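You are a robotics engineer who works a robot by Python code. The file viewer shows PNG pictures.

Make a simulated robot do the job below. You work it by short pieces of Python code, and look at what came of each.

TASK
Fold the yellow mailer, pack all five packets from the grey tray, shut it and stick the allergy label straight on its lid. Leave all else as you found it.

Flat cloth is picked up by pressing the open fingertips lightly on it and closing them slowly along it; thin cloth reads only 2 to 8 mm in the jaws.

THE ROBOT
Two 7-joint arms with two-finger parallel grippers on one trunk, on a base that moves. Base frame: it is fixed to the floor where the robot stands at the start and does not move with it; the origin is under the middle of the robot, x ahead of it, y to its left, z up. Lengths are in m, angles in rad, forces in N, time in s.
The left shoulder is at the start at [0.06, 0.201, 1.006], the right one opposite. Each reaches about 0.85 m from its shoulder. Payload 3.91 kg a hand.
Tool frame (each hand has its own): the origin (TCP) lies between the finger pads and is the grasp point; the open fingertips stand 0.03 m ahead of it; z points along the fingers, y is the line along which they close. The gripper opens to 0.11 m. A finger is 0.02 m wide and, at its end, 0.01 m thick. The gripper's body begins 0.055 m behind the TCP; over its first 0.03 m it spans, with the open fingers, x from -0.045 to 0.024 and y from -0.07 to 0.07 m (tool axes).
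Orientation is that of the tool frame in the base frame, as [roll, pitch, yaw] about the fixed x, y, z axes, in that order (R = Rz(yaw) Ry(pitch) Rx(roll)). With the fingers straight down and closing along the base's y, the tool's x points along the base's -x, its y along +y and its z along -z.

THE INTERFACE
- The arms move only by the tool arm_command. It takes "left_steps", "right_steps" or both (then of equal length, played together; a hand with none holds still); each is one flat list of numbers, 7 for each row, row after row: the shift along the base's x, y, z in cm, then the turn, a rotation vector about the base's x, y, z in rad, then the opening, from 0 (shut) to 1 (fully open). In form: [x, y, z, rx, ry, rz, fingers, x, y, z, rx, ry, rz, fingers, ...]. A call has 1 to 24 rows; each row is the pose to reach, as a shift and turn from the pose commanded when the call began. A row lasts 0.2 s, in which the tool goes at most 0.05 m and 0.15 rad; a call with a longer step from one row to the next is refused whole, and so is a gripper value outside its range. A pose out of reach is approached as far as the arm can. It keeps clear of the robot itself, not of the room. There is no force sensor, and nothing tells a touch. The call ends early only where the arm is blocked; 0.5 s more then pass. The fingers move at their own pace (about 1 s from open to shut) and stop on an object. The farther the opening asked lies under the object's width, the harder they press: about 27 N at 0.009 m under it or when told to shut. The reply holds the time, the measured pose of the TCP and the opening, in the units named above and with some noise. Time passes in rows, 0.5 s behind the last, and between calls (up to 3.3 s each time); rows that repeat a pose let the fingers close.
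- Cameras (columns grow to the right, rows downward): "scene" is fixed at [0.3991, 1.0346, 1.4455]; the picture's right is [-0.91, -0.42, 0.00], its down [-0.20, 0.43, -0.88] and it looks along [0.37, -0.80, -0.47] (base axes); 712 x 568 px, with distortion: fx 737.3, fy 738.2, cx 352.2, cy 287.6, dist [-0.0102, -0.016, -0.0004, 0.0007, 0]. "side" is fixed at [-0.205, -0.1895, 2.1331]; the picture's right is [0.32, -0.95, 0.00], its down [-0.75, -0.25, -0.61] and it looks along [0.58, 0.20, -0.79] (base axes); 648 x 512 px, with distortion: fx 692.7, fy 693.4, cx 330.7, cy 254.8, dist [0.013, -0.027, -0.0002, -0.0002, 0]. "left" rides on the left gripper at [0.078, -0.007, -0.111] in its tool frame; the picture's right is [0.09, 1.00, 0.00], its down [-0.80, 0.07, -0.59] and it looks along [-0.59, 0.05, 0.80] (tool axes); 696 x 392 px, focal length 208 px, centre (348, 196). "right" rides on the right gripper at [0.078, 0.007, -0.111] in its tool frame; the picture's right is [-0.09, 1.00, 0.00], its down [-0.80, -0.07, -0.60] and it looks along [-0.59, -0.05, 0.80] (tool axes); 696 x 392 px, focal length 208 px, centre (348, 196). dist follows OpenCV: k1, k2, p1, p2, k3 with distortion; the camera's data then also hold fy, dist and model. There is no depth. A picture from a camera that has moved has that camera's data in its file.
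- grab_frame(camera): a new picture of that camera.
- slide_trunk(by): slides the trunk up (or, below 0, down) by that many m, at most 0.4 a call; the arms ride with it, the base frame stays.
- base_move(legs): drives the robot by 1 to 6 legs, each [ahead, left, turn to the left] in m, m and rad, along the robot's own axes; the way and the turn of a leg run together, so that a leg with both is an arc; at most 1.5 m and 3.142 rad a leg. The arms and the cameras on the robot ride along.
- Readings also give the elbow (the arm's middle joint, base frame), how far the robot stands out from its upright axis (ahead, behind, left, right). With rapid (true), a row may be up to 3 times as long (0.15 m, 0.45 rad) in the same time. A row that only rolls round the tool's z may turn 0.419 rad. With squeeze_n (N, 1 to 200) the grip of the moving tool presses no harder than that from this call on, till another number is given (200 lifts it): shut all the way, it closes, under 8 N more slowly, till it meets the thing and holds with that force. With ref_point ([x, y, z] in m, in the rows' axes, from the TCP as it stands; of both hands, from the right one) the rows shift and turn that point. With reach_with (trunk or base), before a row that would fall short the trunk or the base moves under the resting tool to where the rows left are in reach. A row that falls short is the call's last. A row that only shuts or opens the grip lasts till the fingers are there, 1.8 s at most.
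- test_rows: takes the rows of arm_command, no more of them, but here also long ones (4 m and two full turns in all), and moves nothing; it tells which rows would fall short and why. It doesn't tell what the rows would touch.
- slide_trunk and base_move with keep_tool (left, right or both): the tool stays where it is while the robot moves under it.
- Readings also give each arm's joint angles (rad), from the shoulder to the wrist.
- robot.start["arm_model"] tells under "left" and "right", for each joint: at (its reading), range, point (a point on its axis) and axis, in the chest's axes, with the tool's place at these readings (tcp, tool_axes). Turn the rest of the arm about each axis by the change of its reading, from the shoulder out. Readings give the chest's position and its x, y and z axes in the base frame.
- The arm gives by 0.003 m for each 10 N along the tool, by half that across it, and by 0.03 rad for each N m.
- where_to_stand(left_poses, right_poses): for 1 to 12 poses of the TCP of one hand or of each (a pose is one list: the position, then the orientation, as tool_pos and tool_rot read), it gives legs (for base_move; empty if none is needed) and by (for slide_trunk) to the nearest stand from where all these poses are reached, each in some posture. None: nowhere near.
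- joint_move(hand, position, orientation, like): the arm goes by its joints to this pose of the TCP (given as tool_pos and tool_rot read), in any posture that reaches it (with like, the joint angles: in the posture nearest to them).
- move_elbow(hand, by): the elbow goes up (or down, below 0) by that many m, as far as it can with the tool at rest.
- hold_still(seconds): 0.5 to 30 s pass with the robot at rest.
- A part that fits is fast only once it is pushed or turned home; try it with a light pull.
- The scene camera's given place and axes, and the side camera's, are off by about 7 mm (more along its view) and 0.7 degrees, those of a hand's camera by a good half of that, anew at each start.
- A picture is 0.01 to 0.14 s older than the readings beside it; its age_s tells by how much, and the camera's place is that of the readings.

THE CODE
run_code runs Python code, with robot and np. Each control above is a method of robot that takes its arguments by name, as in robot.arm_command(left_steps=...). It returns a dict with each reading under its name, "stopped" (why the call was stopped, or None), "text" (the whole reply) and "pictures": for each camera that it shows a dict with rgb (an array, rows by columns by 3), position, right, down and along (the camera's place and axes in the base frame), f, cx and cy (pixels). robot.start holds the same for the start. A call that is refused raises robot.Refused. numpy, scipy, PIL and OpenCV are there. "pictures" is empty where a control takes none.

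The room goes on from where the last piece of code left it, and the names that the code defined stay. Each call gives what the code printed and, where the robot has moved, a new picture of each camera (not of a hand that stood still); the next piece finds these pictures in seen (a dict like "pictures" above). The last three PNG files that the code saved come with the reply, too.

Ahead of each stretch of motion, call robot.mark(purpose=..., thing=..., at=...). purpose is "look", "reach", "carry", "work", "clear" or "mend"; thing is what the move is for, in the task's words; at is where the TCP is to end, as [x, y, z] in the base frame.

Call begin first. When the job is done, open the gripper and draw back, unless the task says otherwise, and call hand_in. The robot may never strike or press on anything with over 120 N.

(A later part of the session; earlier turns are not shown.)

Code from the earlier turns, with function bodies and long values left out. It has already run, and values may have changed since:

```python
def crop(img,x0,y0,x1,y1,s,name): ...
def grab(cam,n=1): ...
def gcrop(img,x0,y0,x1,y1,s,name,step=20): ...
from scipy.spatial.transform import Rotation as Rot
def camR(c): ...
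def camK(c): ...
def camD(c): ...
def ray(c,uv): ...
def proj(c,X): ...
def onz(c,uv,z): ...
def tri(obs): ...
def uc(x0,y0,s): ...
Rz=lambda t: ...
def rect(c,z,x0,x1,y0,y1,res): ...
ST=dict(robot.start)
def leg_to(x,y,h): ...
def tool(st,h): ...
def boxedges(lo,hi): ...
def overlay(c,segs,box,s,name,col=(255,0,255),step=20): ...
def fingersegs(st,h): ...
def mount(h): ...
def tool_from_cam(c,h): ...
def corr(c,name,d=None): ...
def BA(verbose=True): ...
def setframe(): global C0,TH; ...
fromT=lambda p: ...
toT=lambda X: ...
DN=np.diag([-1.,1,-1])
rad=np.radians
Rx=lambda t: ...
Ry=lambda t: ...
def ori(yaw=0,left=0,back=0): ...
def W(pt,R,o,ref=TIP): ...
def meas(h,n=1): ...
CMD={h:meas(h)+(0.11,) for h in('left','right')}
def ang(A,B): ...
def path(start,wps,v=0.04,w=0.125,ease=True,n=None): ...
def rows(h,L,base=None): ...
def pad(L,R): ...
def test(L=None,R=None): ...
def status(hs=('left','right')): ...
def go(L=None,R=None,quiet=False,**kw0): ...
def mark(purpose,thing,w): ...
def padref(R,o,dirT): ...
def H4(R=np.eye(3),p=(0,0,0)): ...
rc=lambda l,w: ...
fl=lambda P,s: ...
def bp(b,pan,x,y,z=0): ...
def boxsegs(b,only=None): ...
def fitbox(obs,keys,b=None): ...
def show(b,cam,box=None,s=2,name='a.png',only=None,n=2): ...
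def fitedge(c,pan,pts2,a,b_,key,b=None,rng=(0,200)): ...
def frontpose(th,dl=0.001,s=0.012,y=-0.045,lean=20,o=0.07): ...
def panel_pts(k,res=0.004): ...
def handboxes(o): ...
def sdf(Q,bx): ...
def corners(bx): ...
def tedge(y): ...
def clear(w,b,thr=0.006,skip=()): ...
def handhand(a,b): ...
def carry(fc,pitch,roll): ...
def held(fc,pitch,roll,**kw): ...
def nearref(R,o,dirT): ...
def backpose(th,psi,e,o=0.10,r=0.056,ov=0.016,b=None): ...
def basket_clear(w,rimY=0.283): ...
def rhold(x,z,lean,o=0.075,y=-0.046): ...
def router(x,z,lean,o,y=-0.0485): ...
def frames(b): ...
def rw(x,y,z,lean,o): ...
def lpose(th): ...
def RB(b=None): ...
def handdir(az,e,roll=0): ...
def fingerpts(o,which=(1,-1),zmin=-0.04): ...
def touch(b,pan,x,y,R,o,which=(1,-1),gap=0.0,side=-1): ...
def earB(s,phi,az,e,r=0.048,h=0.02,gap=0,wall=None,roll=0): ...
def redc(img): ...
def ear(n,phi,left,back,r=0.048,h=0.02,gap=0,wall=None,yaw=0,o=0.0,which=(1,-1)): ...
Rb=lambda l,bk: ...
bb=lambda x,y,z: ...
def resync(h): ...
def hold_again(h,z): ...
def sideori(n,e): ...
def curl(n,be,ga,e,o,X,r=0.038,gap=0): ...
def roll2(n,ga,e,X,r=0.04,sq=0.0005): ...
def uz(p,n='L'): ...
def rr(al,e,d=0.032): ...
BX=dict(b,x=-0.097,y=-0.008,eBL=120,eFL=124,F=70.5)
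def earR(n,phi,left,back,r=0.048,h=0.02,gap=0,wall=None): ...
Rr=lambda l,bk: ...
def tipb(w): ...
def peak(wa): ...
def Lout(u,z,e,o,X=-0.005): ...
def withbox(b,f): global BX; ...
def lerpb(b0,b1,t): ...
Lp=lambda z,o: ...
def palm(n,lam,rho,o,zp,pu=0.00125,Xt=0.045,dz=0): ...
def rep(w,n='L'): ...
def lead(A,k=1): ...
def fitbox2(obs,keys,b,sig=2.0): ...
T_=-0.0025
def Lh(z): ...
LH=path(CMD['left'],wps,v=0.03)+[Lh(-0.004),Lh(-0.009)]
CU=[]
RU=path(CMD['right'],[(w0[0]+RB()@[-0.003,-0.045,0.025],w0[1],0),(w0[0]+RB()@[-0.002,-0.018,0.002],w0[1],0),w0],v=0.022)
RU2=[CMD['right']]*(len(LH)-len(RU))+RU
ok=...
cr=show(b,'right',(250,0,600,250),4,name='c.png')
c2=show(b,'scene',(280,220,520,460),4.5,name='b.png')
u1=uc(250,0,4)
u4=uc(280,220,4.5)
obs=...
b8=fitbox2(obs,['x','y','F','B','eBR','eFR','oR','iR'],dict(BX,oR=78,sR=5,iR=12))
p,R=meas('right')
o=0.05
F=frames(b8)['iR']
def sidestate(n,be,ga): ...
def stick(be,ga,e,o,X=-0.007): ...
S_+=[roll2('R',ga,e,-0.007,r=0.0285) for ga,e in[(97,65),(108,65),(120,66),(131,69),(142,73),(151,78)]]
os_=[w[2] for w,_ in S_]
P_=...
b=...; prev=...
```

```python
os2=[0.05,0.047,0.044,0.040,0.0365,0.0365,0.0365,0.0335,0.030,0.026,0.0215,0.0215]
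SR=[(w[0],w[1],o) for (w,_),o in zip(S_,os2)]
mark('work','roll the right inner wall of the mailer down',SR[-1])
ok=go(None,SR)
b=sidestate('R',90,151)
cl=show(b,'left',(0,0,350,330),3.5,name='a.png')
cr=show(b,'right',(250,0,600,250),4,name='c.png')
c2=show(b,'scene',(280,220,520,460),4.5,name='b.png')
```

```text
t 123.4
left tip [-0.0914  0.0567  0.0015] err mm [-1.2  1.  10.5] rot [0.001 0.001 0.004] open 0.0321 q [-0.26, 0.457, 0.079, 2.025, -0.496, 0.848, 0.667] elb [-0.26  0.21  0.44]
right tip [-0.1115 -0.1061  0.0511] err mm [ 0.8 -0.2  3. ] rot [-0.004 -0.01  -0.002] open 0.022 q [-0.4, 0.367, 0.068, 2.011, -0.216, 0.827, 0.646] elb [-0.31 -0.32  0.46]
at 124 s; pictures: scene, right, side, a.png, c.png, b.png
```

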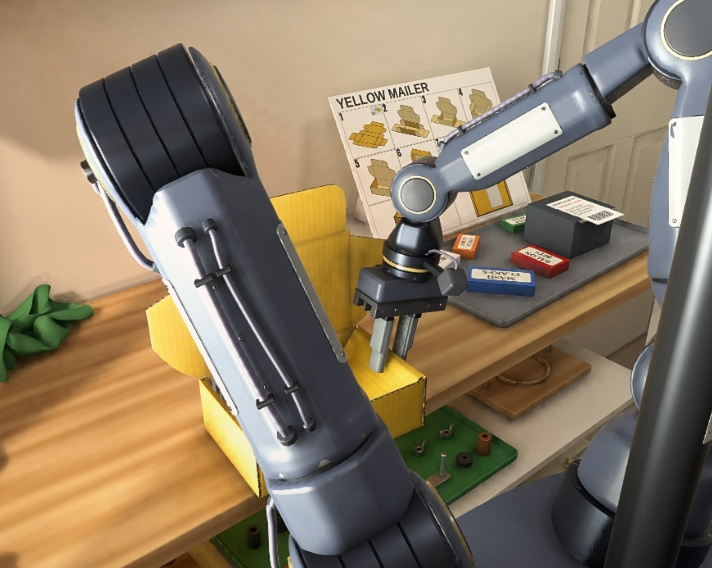

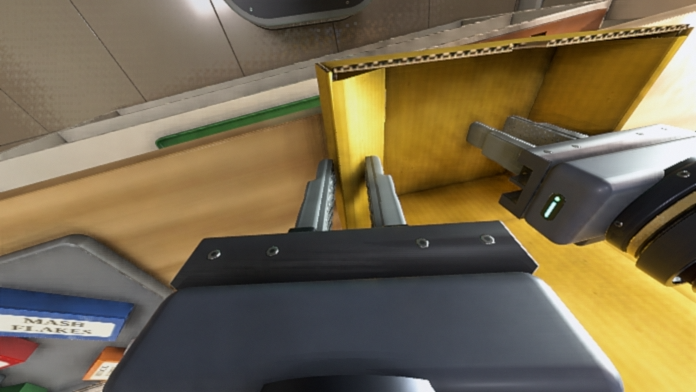

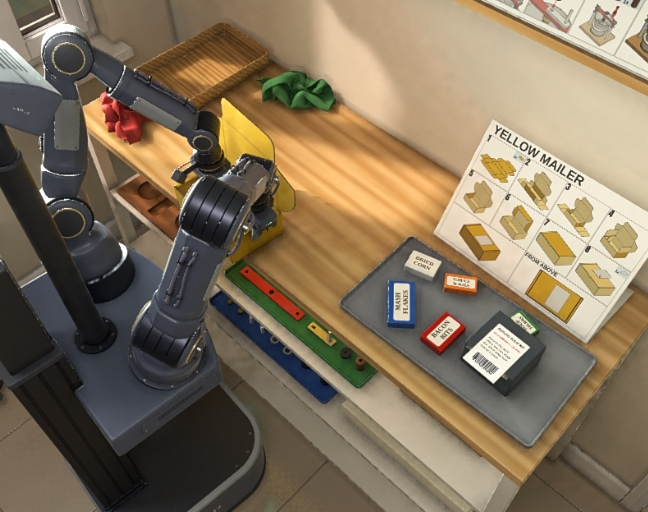

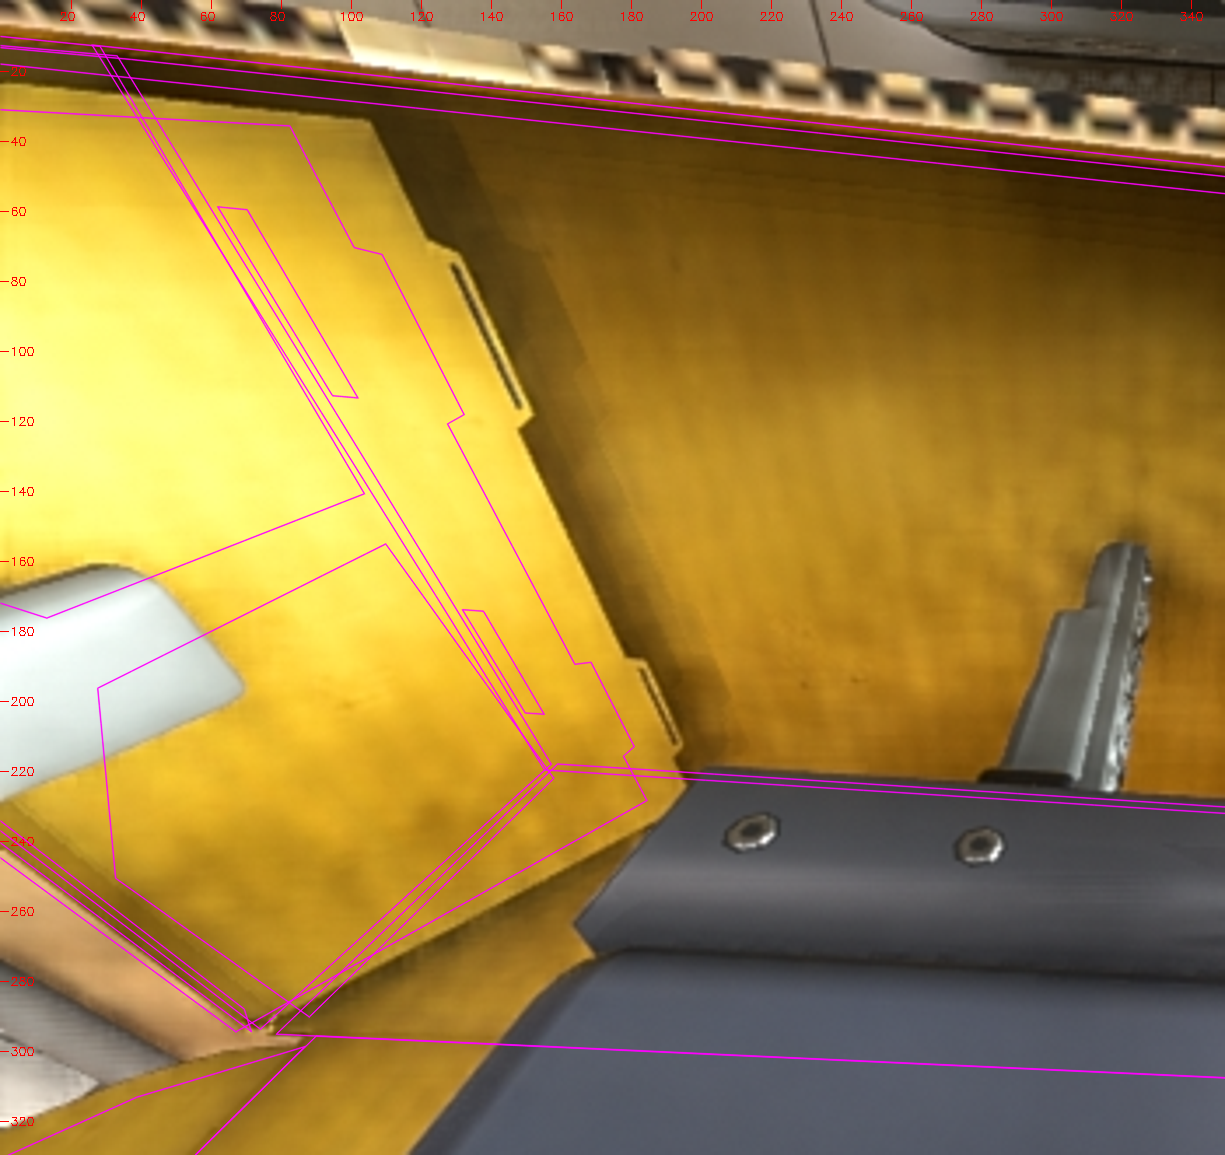

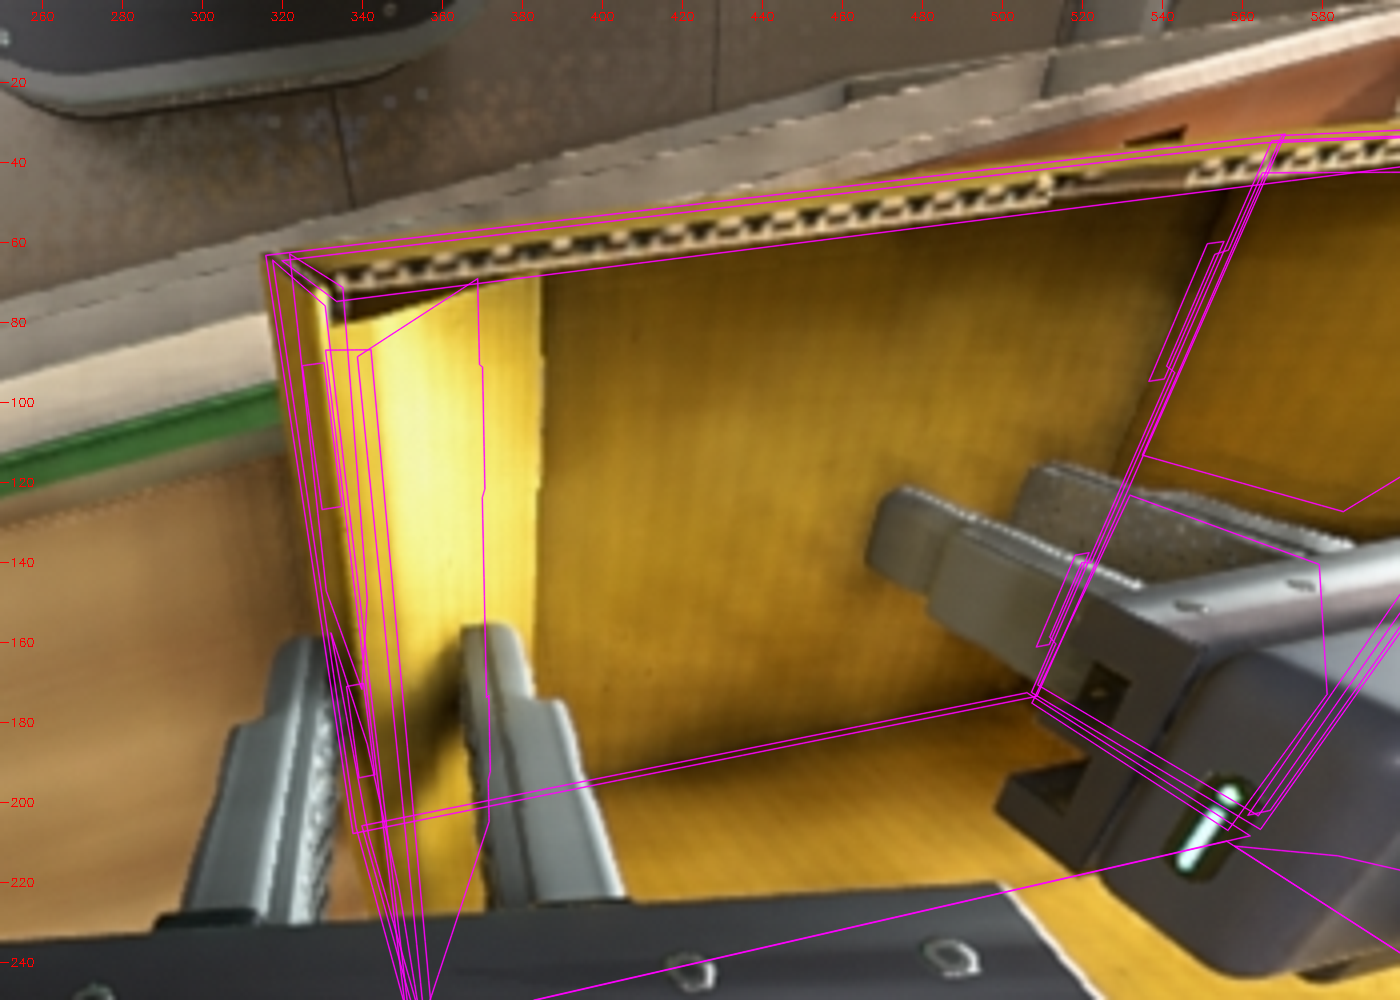

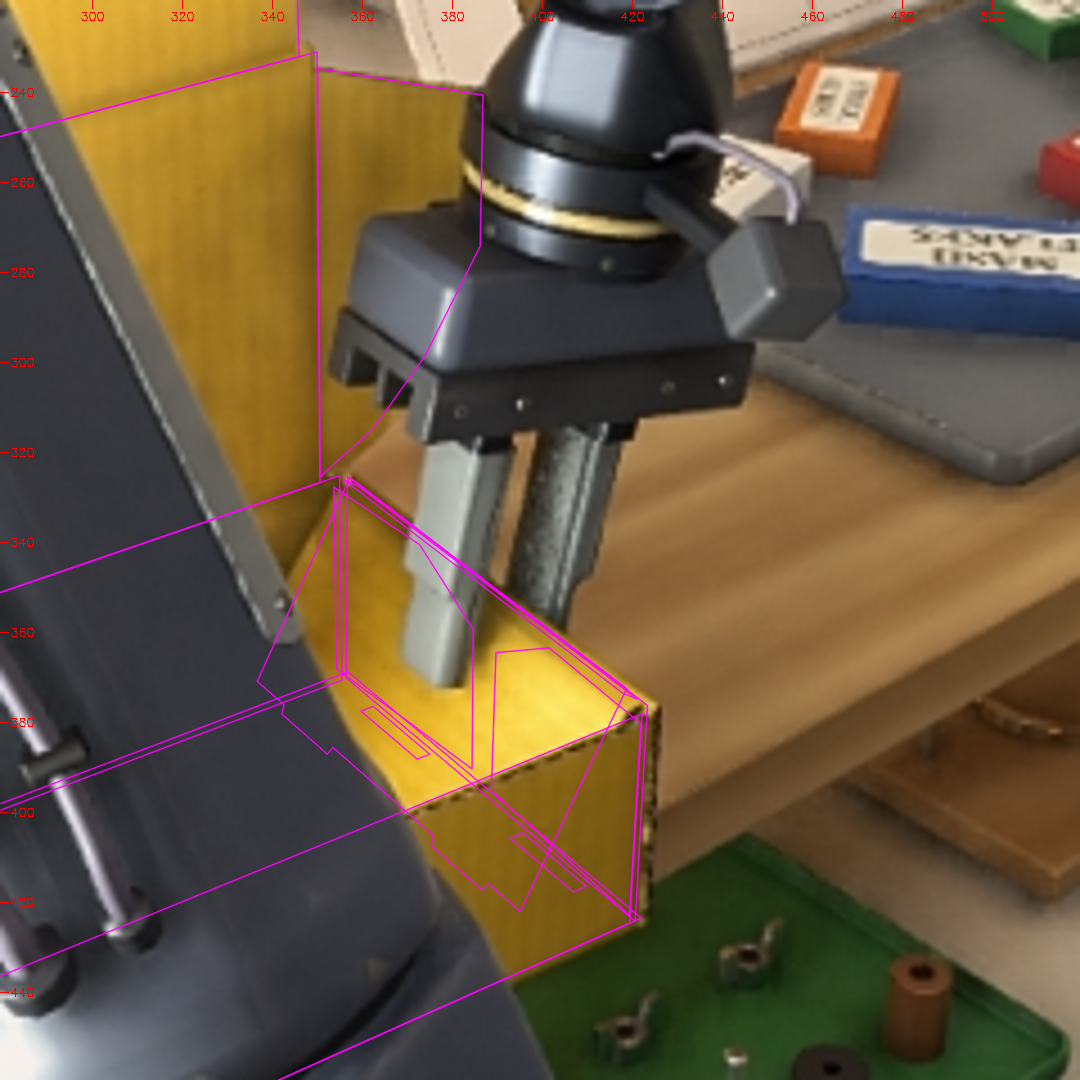

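```python
BX.update(x=-0.1003,y=-0.004)
PR=[palm('R',lam,rho,o,zp,pu,Xt) for lam,rho,o,zp,pu,Xt in[(4,-6.5,0.0215,0.052,0.005,-0.004),(10,-1.5,0.0215,0.045,0.0025,0.002),(16.5,3,0.0215,0.037,0.0015,0.011),(23,7,0.0215,0.028,0.0015,0.021),(29,10.5,0.0215,0.020,0.0015,0.032),(34.5,13.5,0.0215,0.013,0.0015,0.041),(38,15,0.0215,0.008,0.0015,0.047)]]
prev=CMD['right']
for w in PR: print(round(ang(w[1],prev[1]),3),end=' ');prev=w
mark('work','press the right inner wall of the mailer out against the ears',PR[-1])
ok=go(None,PR)
b=dict(BX,oR=90,sR=75,iR=105)
cl=show(b,'left',(0,0,350,330),3.5,name='a.png')
cr=show(None,'right',(250,60,450,250),5,name='c.png',n=3)
c2=show(b,'scene',(280,280,520,480),4.5,name='b.png')
p,R=meas('right');print(rep((p,R,ST['right_opening']),'R'))
```

```text
0.119 0.136 0.138 0.133 0.121 0.109 0.066 t 125.4
left tip [-0.0889  0.0535  0.0007] err mm [ 1.2 -2.1  9.7] rot [-0.003 -0.006  0.006] open 0.032 q [-0.264, 0.461, 0.077, 2.019, -0.499, 0.84, 0.675] elb [-0.26  0.21  0.44]
right tip [-0.0658 -0.1179  0.0316] err mm [-4.9  4.5  5.1] rot [0.024 0.005 0.021] open 0.0264 q [-1.059, 0.579, -0.342, 2.211, -1.299, 0.682, 1.758] elb [-0.33 -0.2   0.47]
('in', array([ 0.034, -0.013,  0.023]), 'inlow', np.float64(0.02), 'out', array([0.034, 0.013, 0.029]), 'palm', array([-0.029, -0.012,  0.083]))
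at 125 s; pictures: scene, right, side, a.png, c.png, b.png
```

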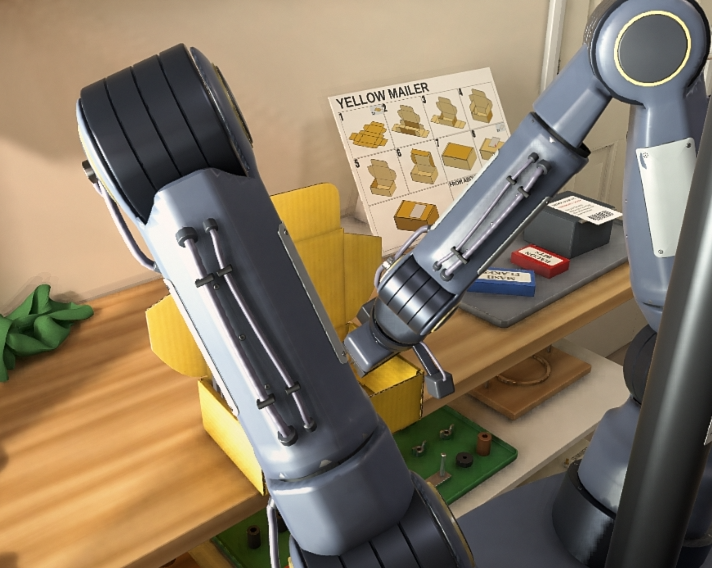

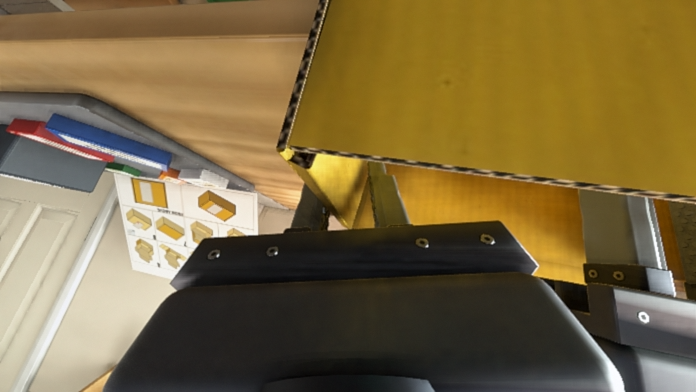

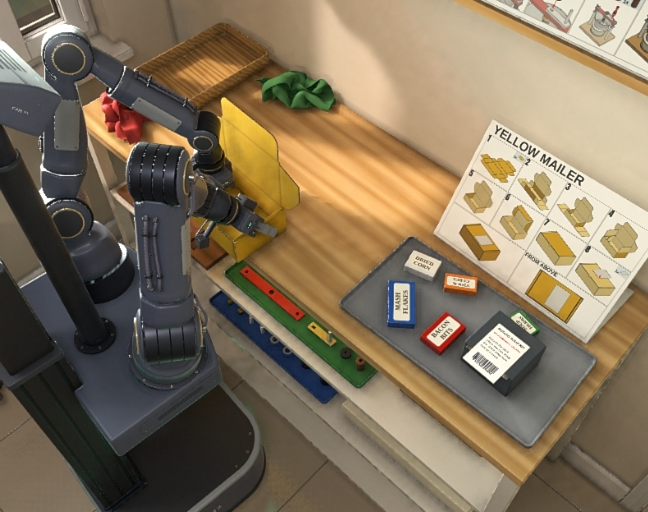

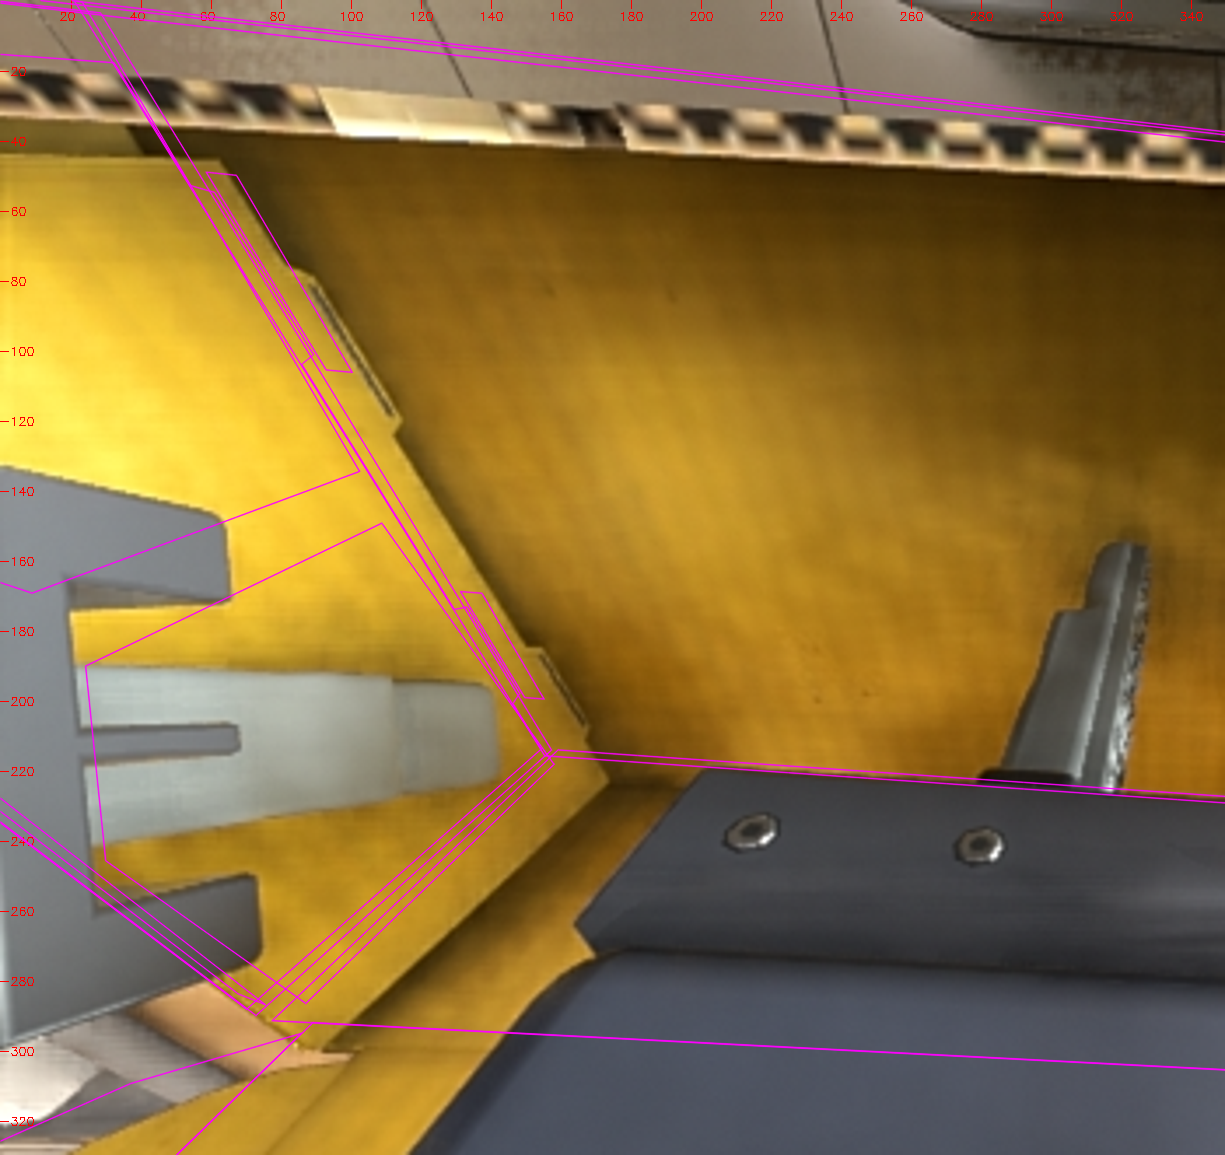

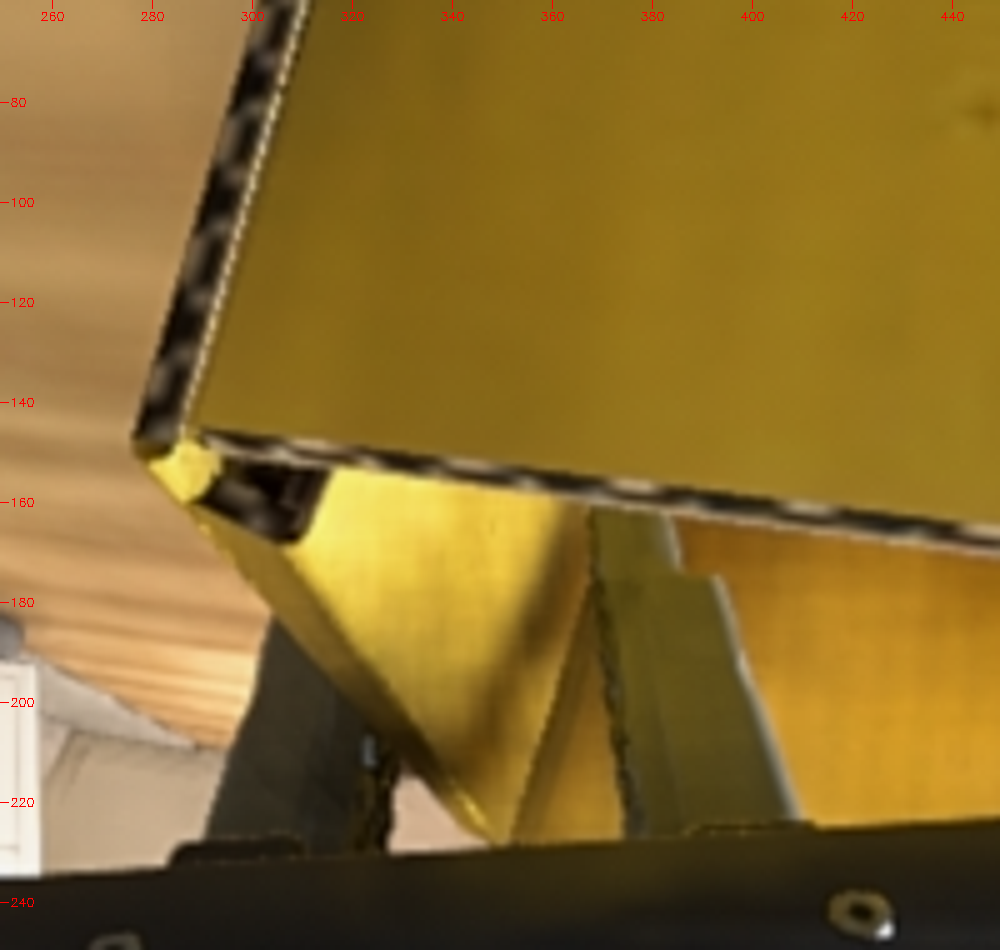

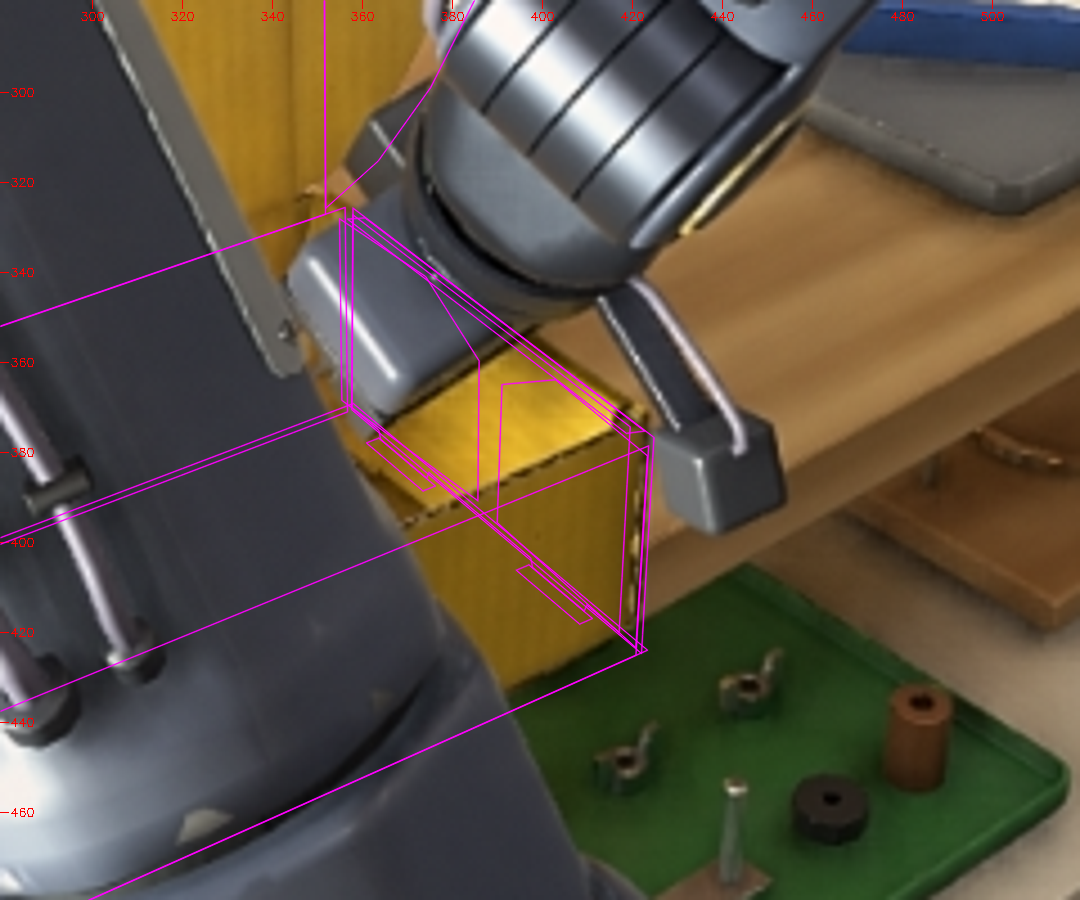

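```python
u1=uc(250,60,5);u2=uc(0,0,3.5);u4=uc(280,280,4.5)
clf=show(None,'left',s=2,name='a.png',n=3);u6=uc(0,0,2)
obs=[(cl,('iR',0.0683,-0.0655,T_),u2(218,160)),(cl,('iR',0.0683,0.0655,T_),u2(608,779)),(cl,('iR',0,0.0655,T_),u2(305,1048)),(cl,('iR',0.071,-0.026,T_),u2(402,421)),(cl,('iR',0.071,0.026,T_),u2(543,648)),
(cl,('base',-0.071,-0.105),u2(127,125)),
(cr,('F',0.07,0.11,T_),u1(200,428)),(cr,('oR',0.072,-0.071,T_),u1(132,447)),(cr,('sR',0.0065,-0.066,T_),u1(290,546)),(cr,('sR',0,-0.066,T_),u1(190,507)),
(c2,('oR',0,-0.071,-0.00125),u4(632,632)),(c2,('oR',0.072,-0.071,-0.00125),u4(645,418))]
obs.pop(5)
cs=show(None,'side',(160,80,340,290),5,name='b.png',n=3)
c3=show(None,'scene',(180,360,300,520),6,name='c.png',n=3)
```

```text
at 125 s; pictures: a.png, b.png, c.png
```

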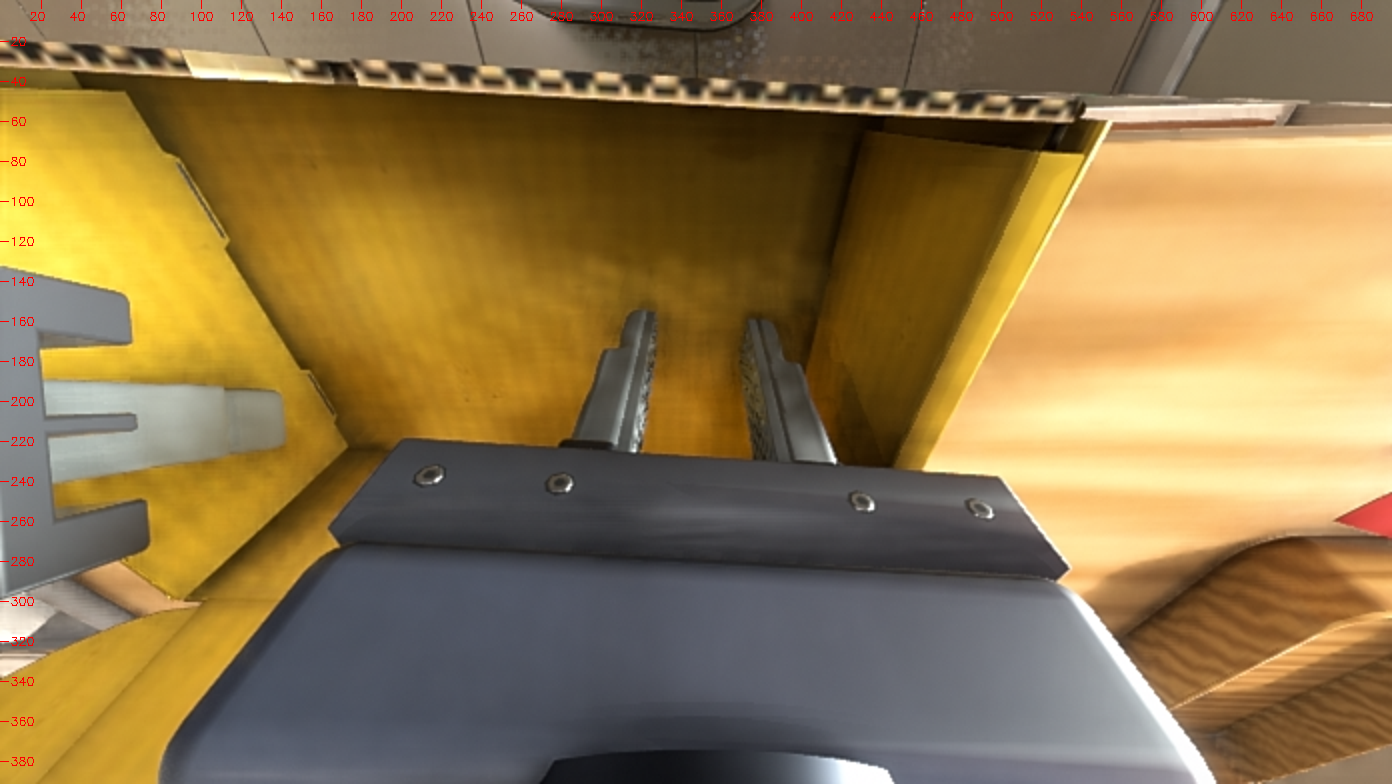

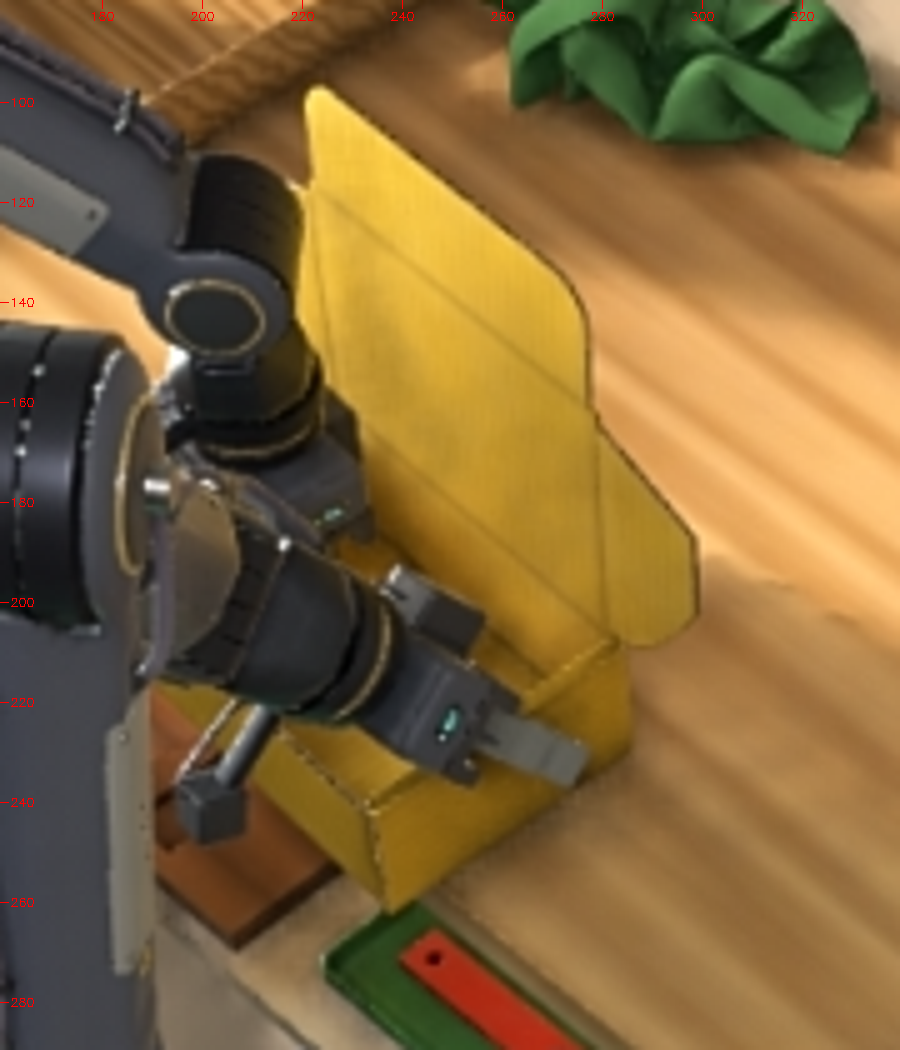

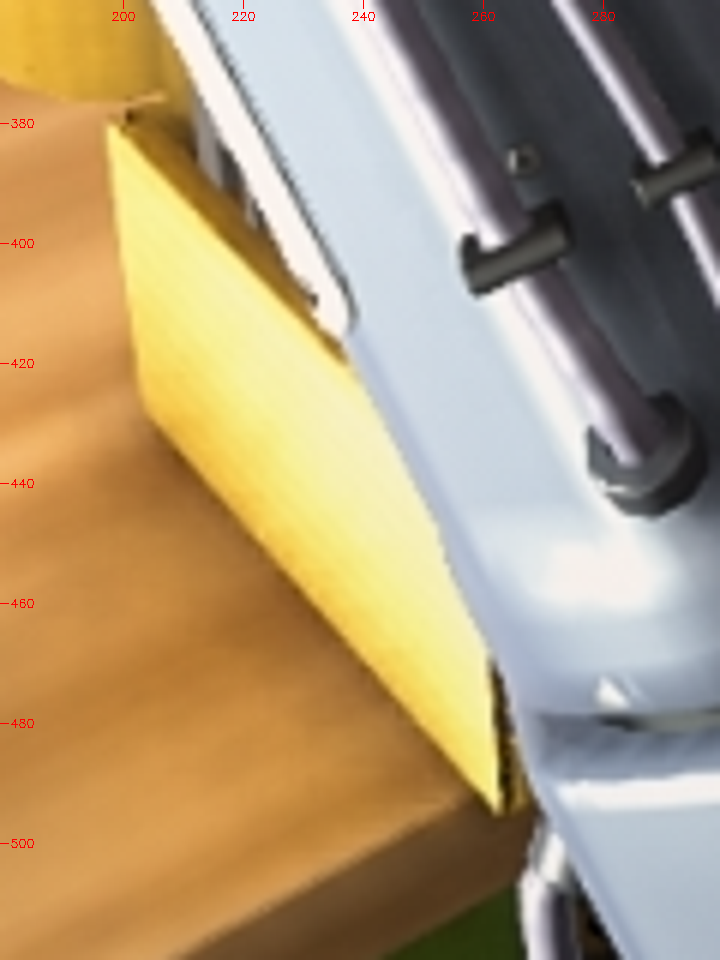

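```python
u3=uc(160,80,5);u7=uc(180,360,6)
obs3=obs+[(cl,('F',0.07,-0.11,-0.00125),u6(1080,110)),(cl,('oL',0.072,0.071,T_),u6(1112,122)),(cl,('iL',0.0683,0.0655,T_),u6(868,131)),(cl,('iL',0,0.0655,T_),u6(1042,152)),
(c2,('oL',0,0.071,T_),u7(498,813)),(c2,('oL',0,-0.071,T_),u7(143,412)),(c2,('oL',0.072,-0.071,T_),u7(107,122)),
(cs,('oR',0,-0.071,T_),u3(392,912)),(cs,('oR',0,0.071,T_),u3(632,748)),(cs,('oR',0.072,0.071,T_),u3(626,645)),(cs,('dR',0.061,0.108),u3(697,540))]
b9=fitbox2(obs3,['x','y','yaw','F','oR','sR','iR','lid'],dict(BX,oR=90,sR=77,iR=90))
cl=show(b9,'left',(0,0,350,330),3.5,name='a.png')
cr=show(b9,'right',(250,60,450,250),5,name='c.png',n=3)
def _f():
    p,R=meas('right');print(rep((p,R,ST['right_opening']),'R'),np.round(Rot.from_matrix(RB().T@R@(Rx(-rad(15))@Ry(-rad(38))@DN).T).as_rotvec(degrees=True),1))
    print('tab',uz(bp(b9,'iR',0.071,0,-0.00125)),'apex',uz(bp(b9,'sR',0.0065,0,T_)))
withbox(b9,_f)
```

```text
{'x': (-0.0951, 0.3), 'y': (-0.0053, 0.3), 'yaw': (-0.8113, 0.1), 'F': (90.0126, 0.2), 'oR': (90.2435, 0.2), 'sR': (80.0526, 2.5), 'iR': (90.394, 2.4), 'lid': (1.2712, 1.1)} 
off [-4.1  0.3  0.2 -0.2 -0.5 -0.3  0.6 -0.3] res [ 0.3 -0.4  0.4  1.5  0.3 -2.3 -0.5 -0.3 -0.4  1.1  0.2 -7.  -0.2 -0.4  0.9  0.8 -1.2  1.5 -0.5 -1.9 -0.9 -1.9 -0.6  0.2  3.  -0.3  1.9 -3.  -4.9  5.7  0.5
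  0.6  0.4  0.8  0.4  1.   0.8 -0.4 -0.   0.2 -0.6  0.7 -0.2 -0.3]
('in', array([ 0.023, -0.012,  0.023]), 'inlow', np.float64(0.02), 'out', array([0.023, 0.013, 0.029]), 'palm', array([-0.04 , -0.015,  0.083])) [ 1.4  0.3 -1.7]
tab [-0.    -0.018  0.002] apex [-0.    -0.007  0.073]
at 125 s; pictures: a.png, c.png
```

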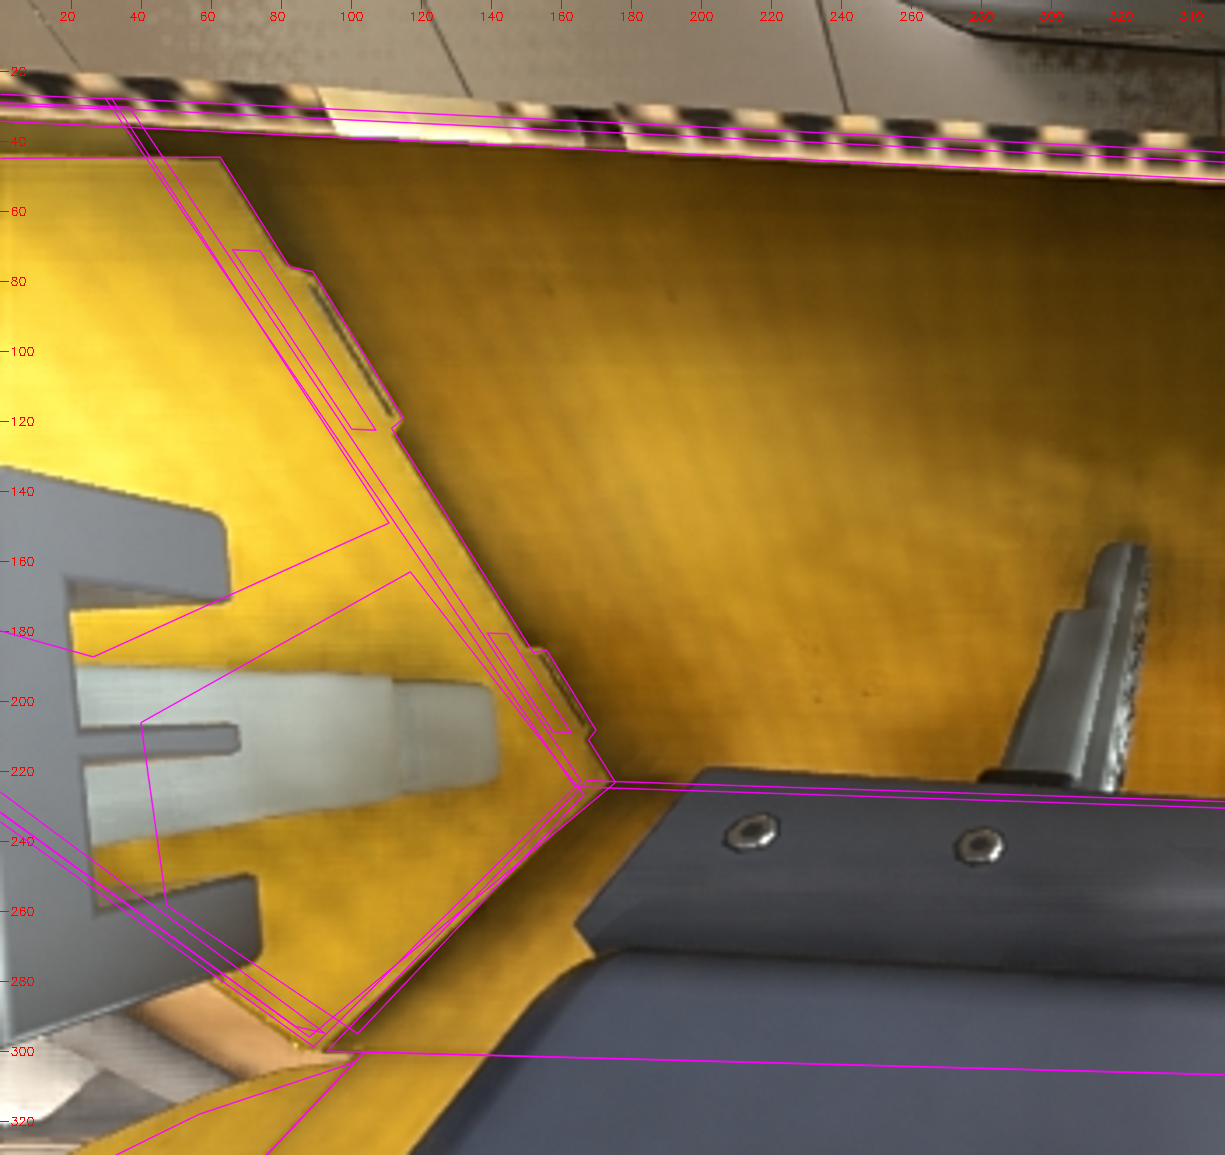

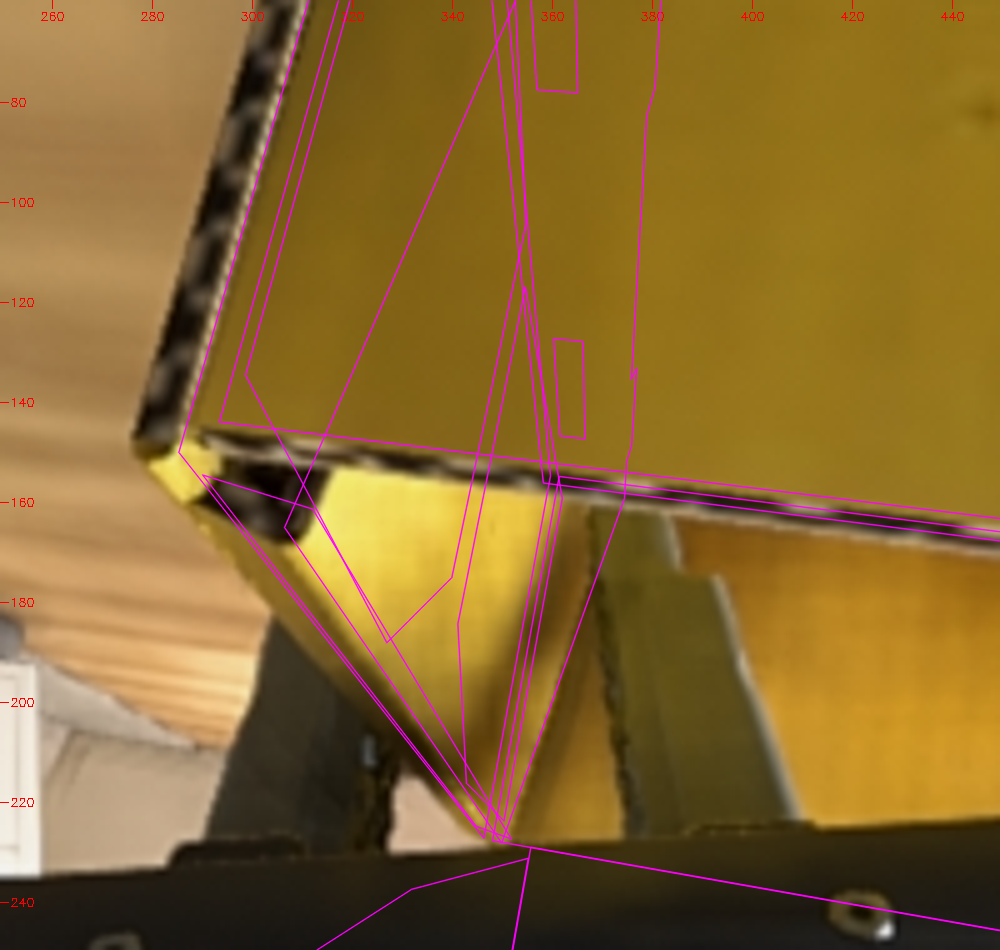

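```python
BX.update(b9)
wB=palm('R',38,15,0.0232,0.006,0.0015,0.038)
PR2=[(wB[0],wB[1],0.018),(wB[0]+[0,0,-0.004],wB[1],0.014),(wB[0]+[0,0,-0.006],wB[1],0.011),(wB[0]+[0,0,-0.006],wB[1],0.011)]
print(ang(wB[1],CMD['right'][1]),wB[0]-CMD['right'][0],handhand(CMD['left'],PR2[-1]))
mark('work','press the right inner wall of the mailer out against the ears',PR2[-1])
ok=go(None,PR2)
b=dict(BX,oR=90,sR=90,iR=90)
cl=show(b,'left',(0,0,350,330),3.5,name='a.png')
cr=show(None,'right',(250,60,450,250),5,name='c.png',n=3)
p,R=meas('right');print(rep((p,R,ST['right_opening']),'R'))
```

```text
0.05111805211195268 [ 0.0018  0.0004 -0.0022] (0.024, 'body/body')
t 126.3
left tip [-0.0889  0.0536  0.0007] err mm [ 1.2 -2.1  9.7] rot [-0.002 -0.006  0.006] open 0.032 q [-0.262, 0.461, 0.077, 2.021, -0.499, 0.84, 0.674] elb [-0.26  0.21  0.44]
right tip [-0.0615 -0.1198  0.0239] err mm [-2.8  1.2  5.6] rot [ 0.028 -0.011  0.006] open 0.0197 q [-1.056, 0.595, -0.367, 2.232, -1.396, 0.637, 1.819] elb [-0.32 -0.2   0.46]
('in', array([ 0.027, -0.007,  0.016]), 'inlow', np.float64(0.013), 'out', array([0.027, 0.012, 0.02 ]), 'palm', array([-0.037, -0.011,  0.074]))
at 126 s; pictures: scene, right, side, a.png, c.png
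```

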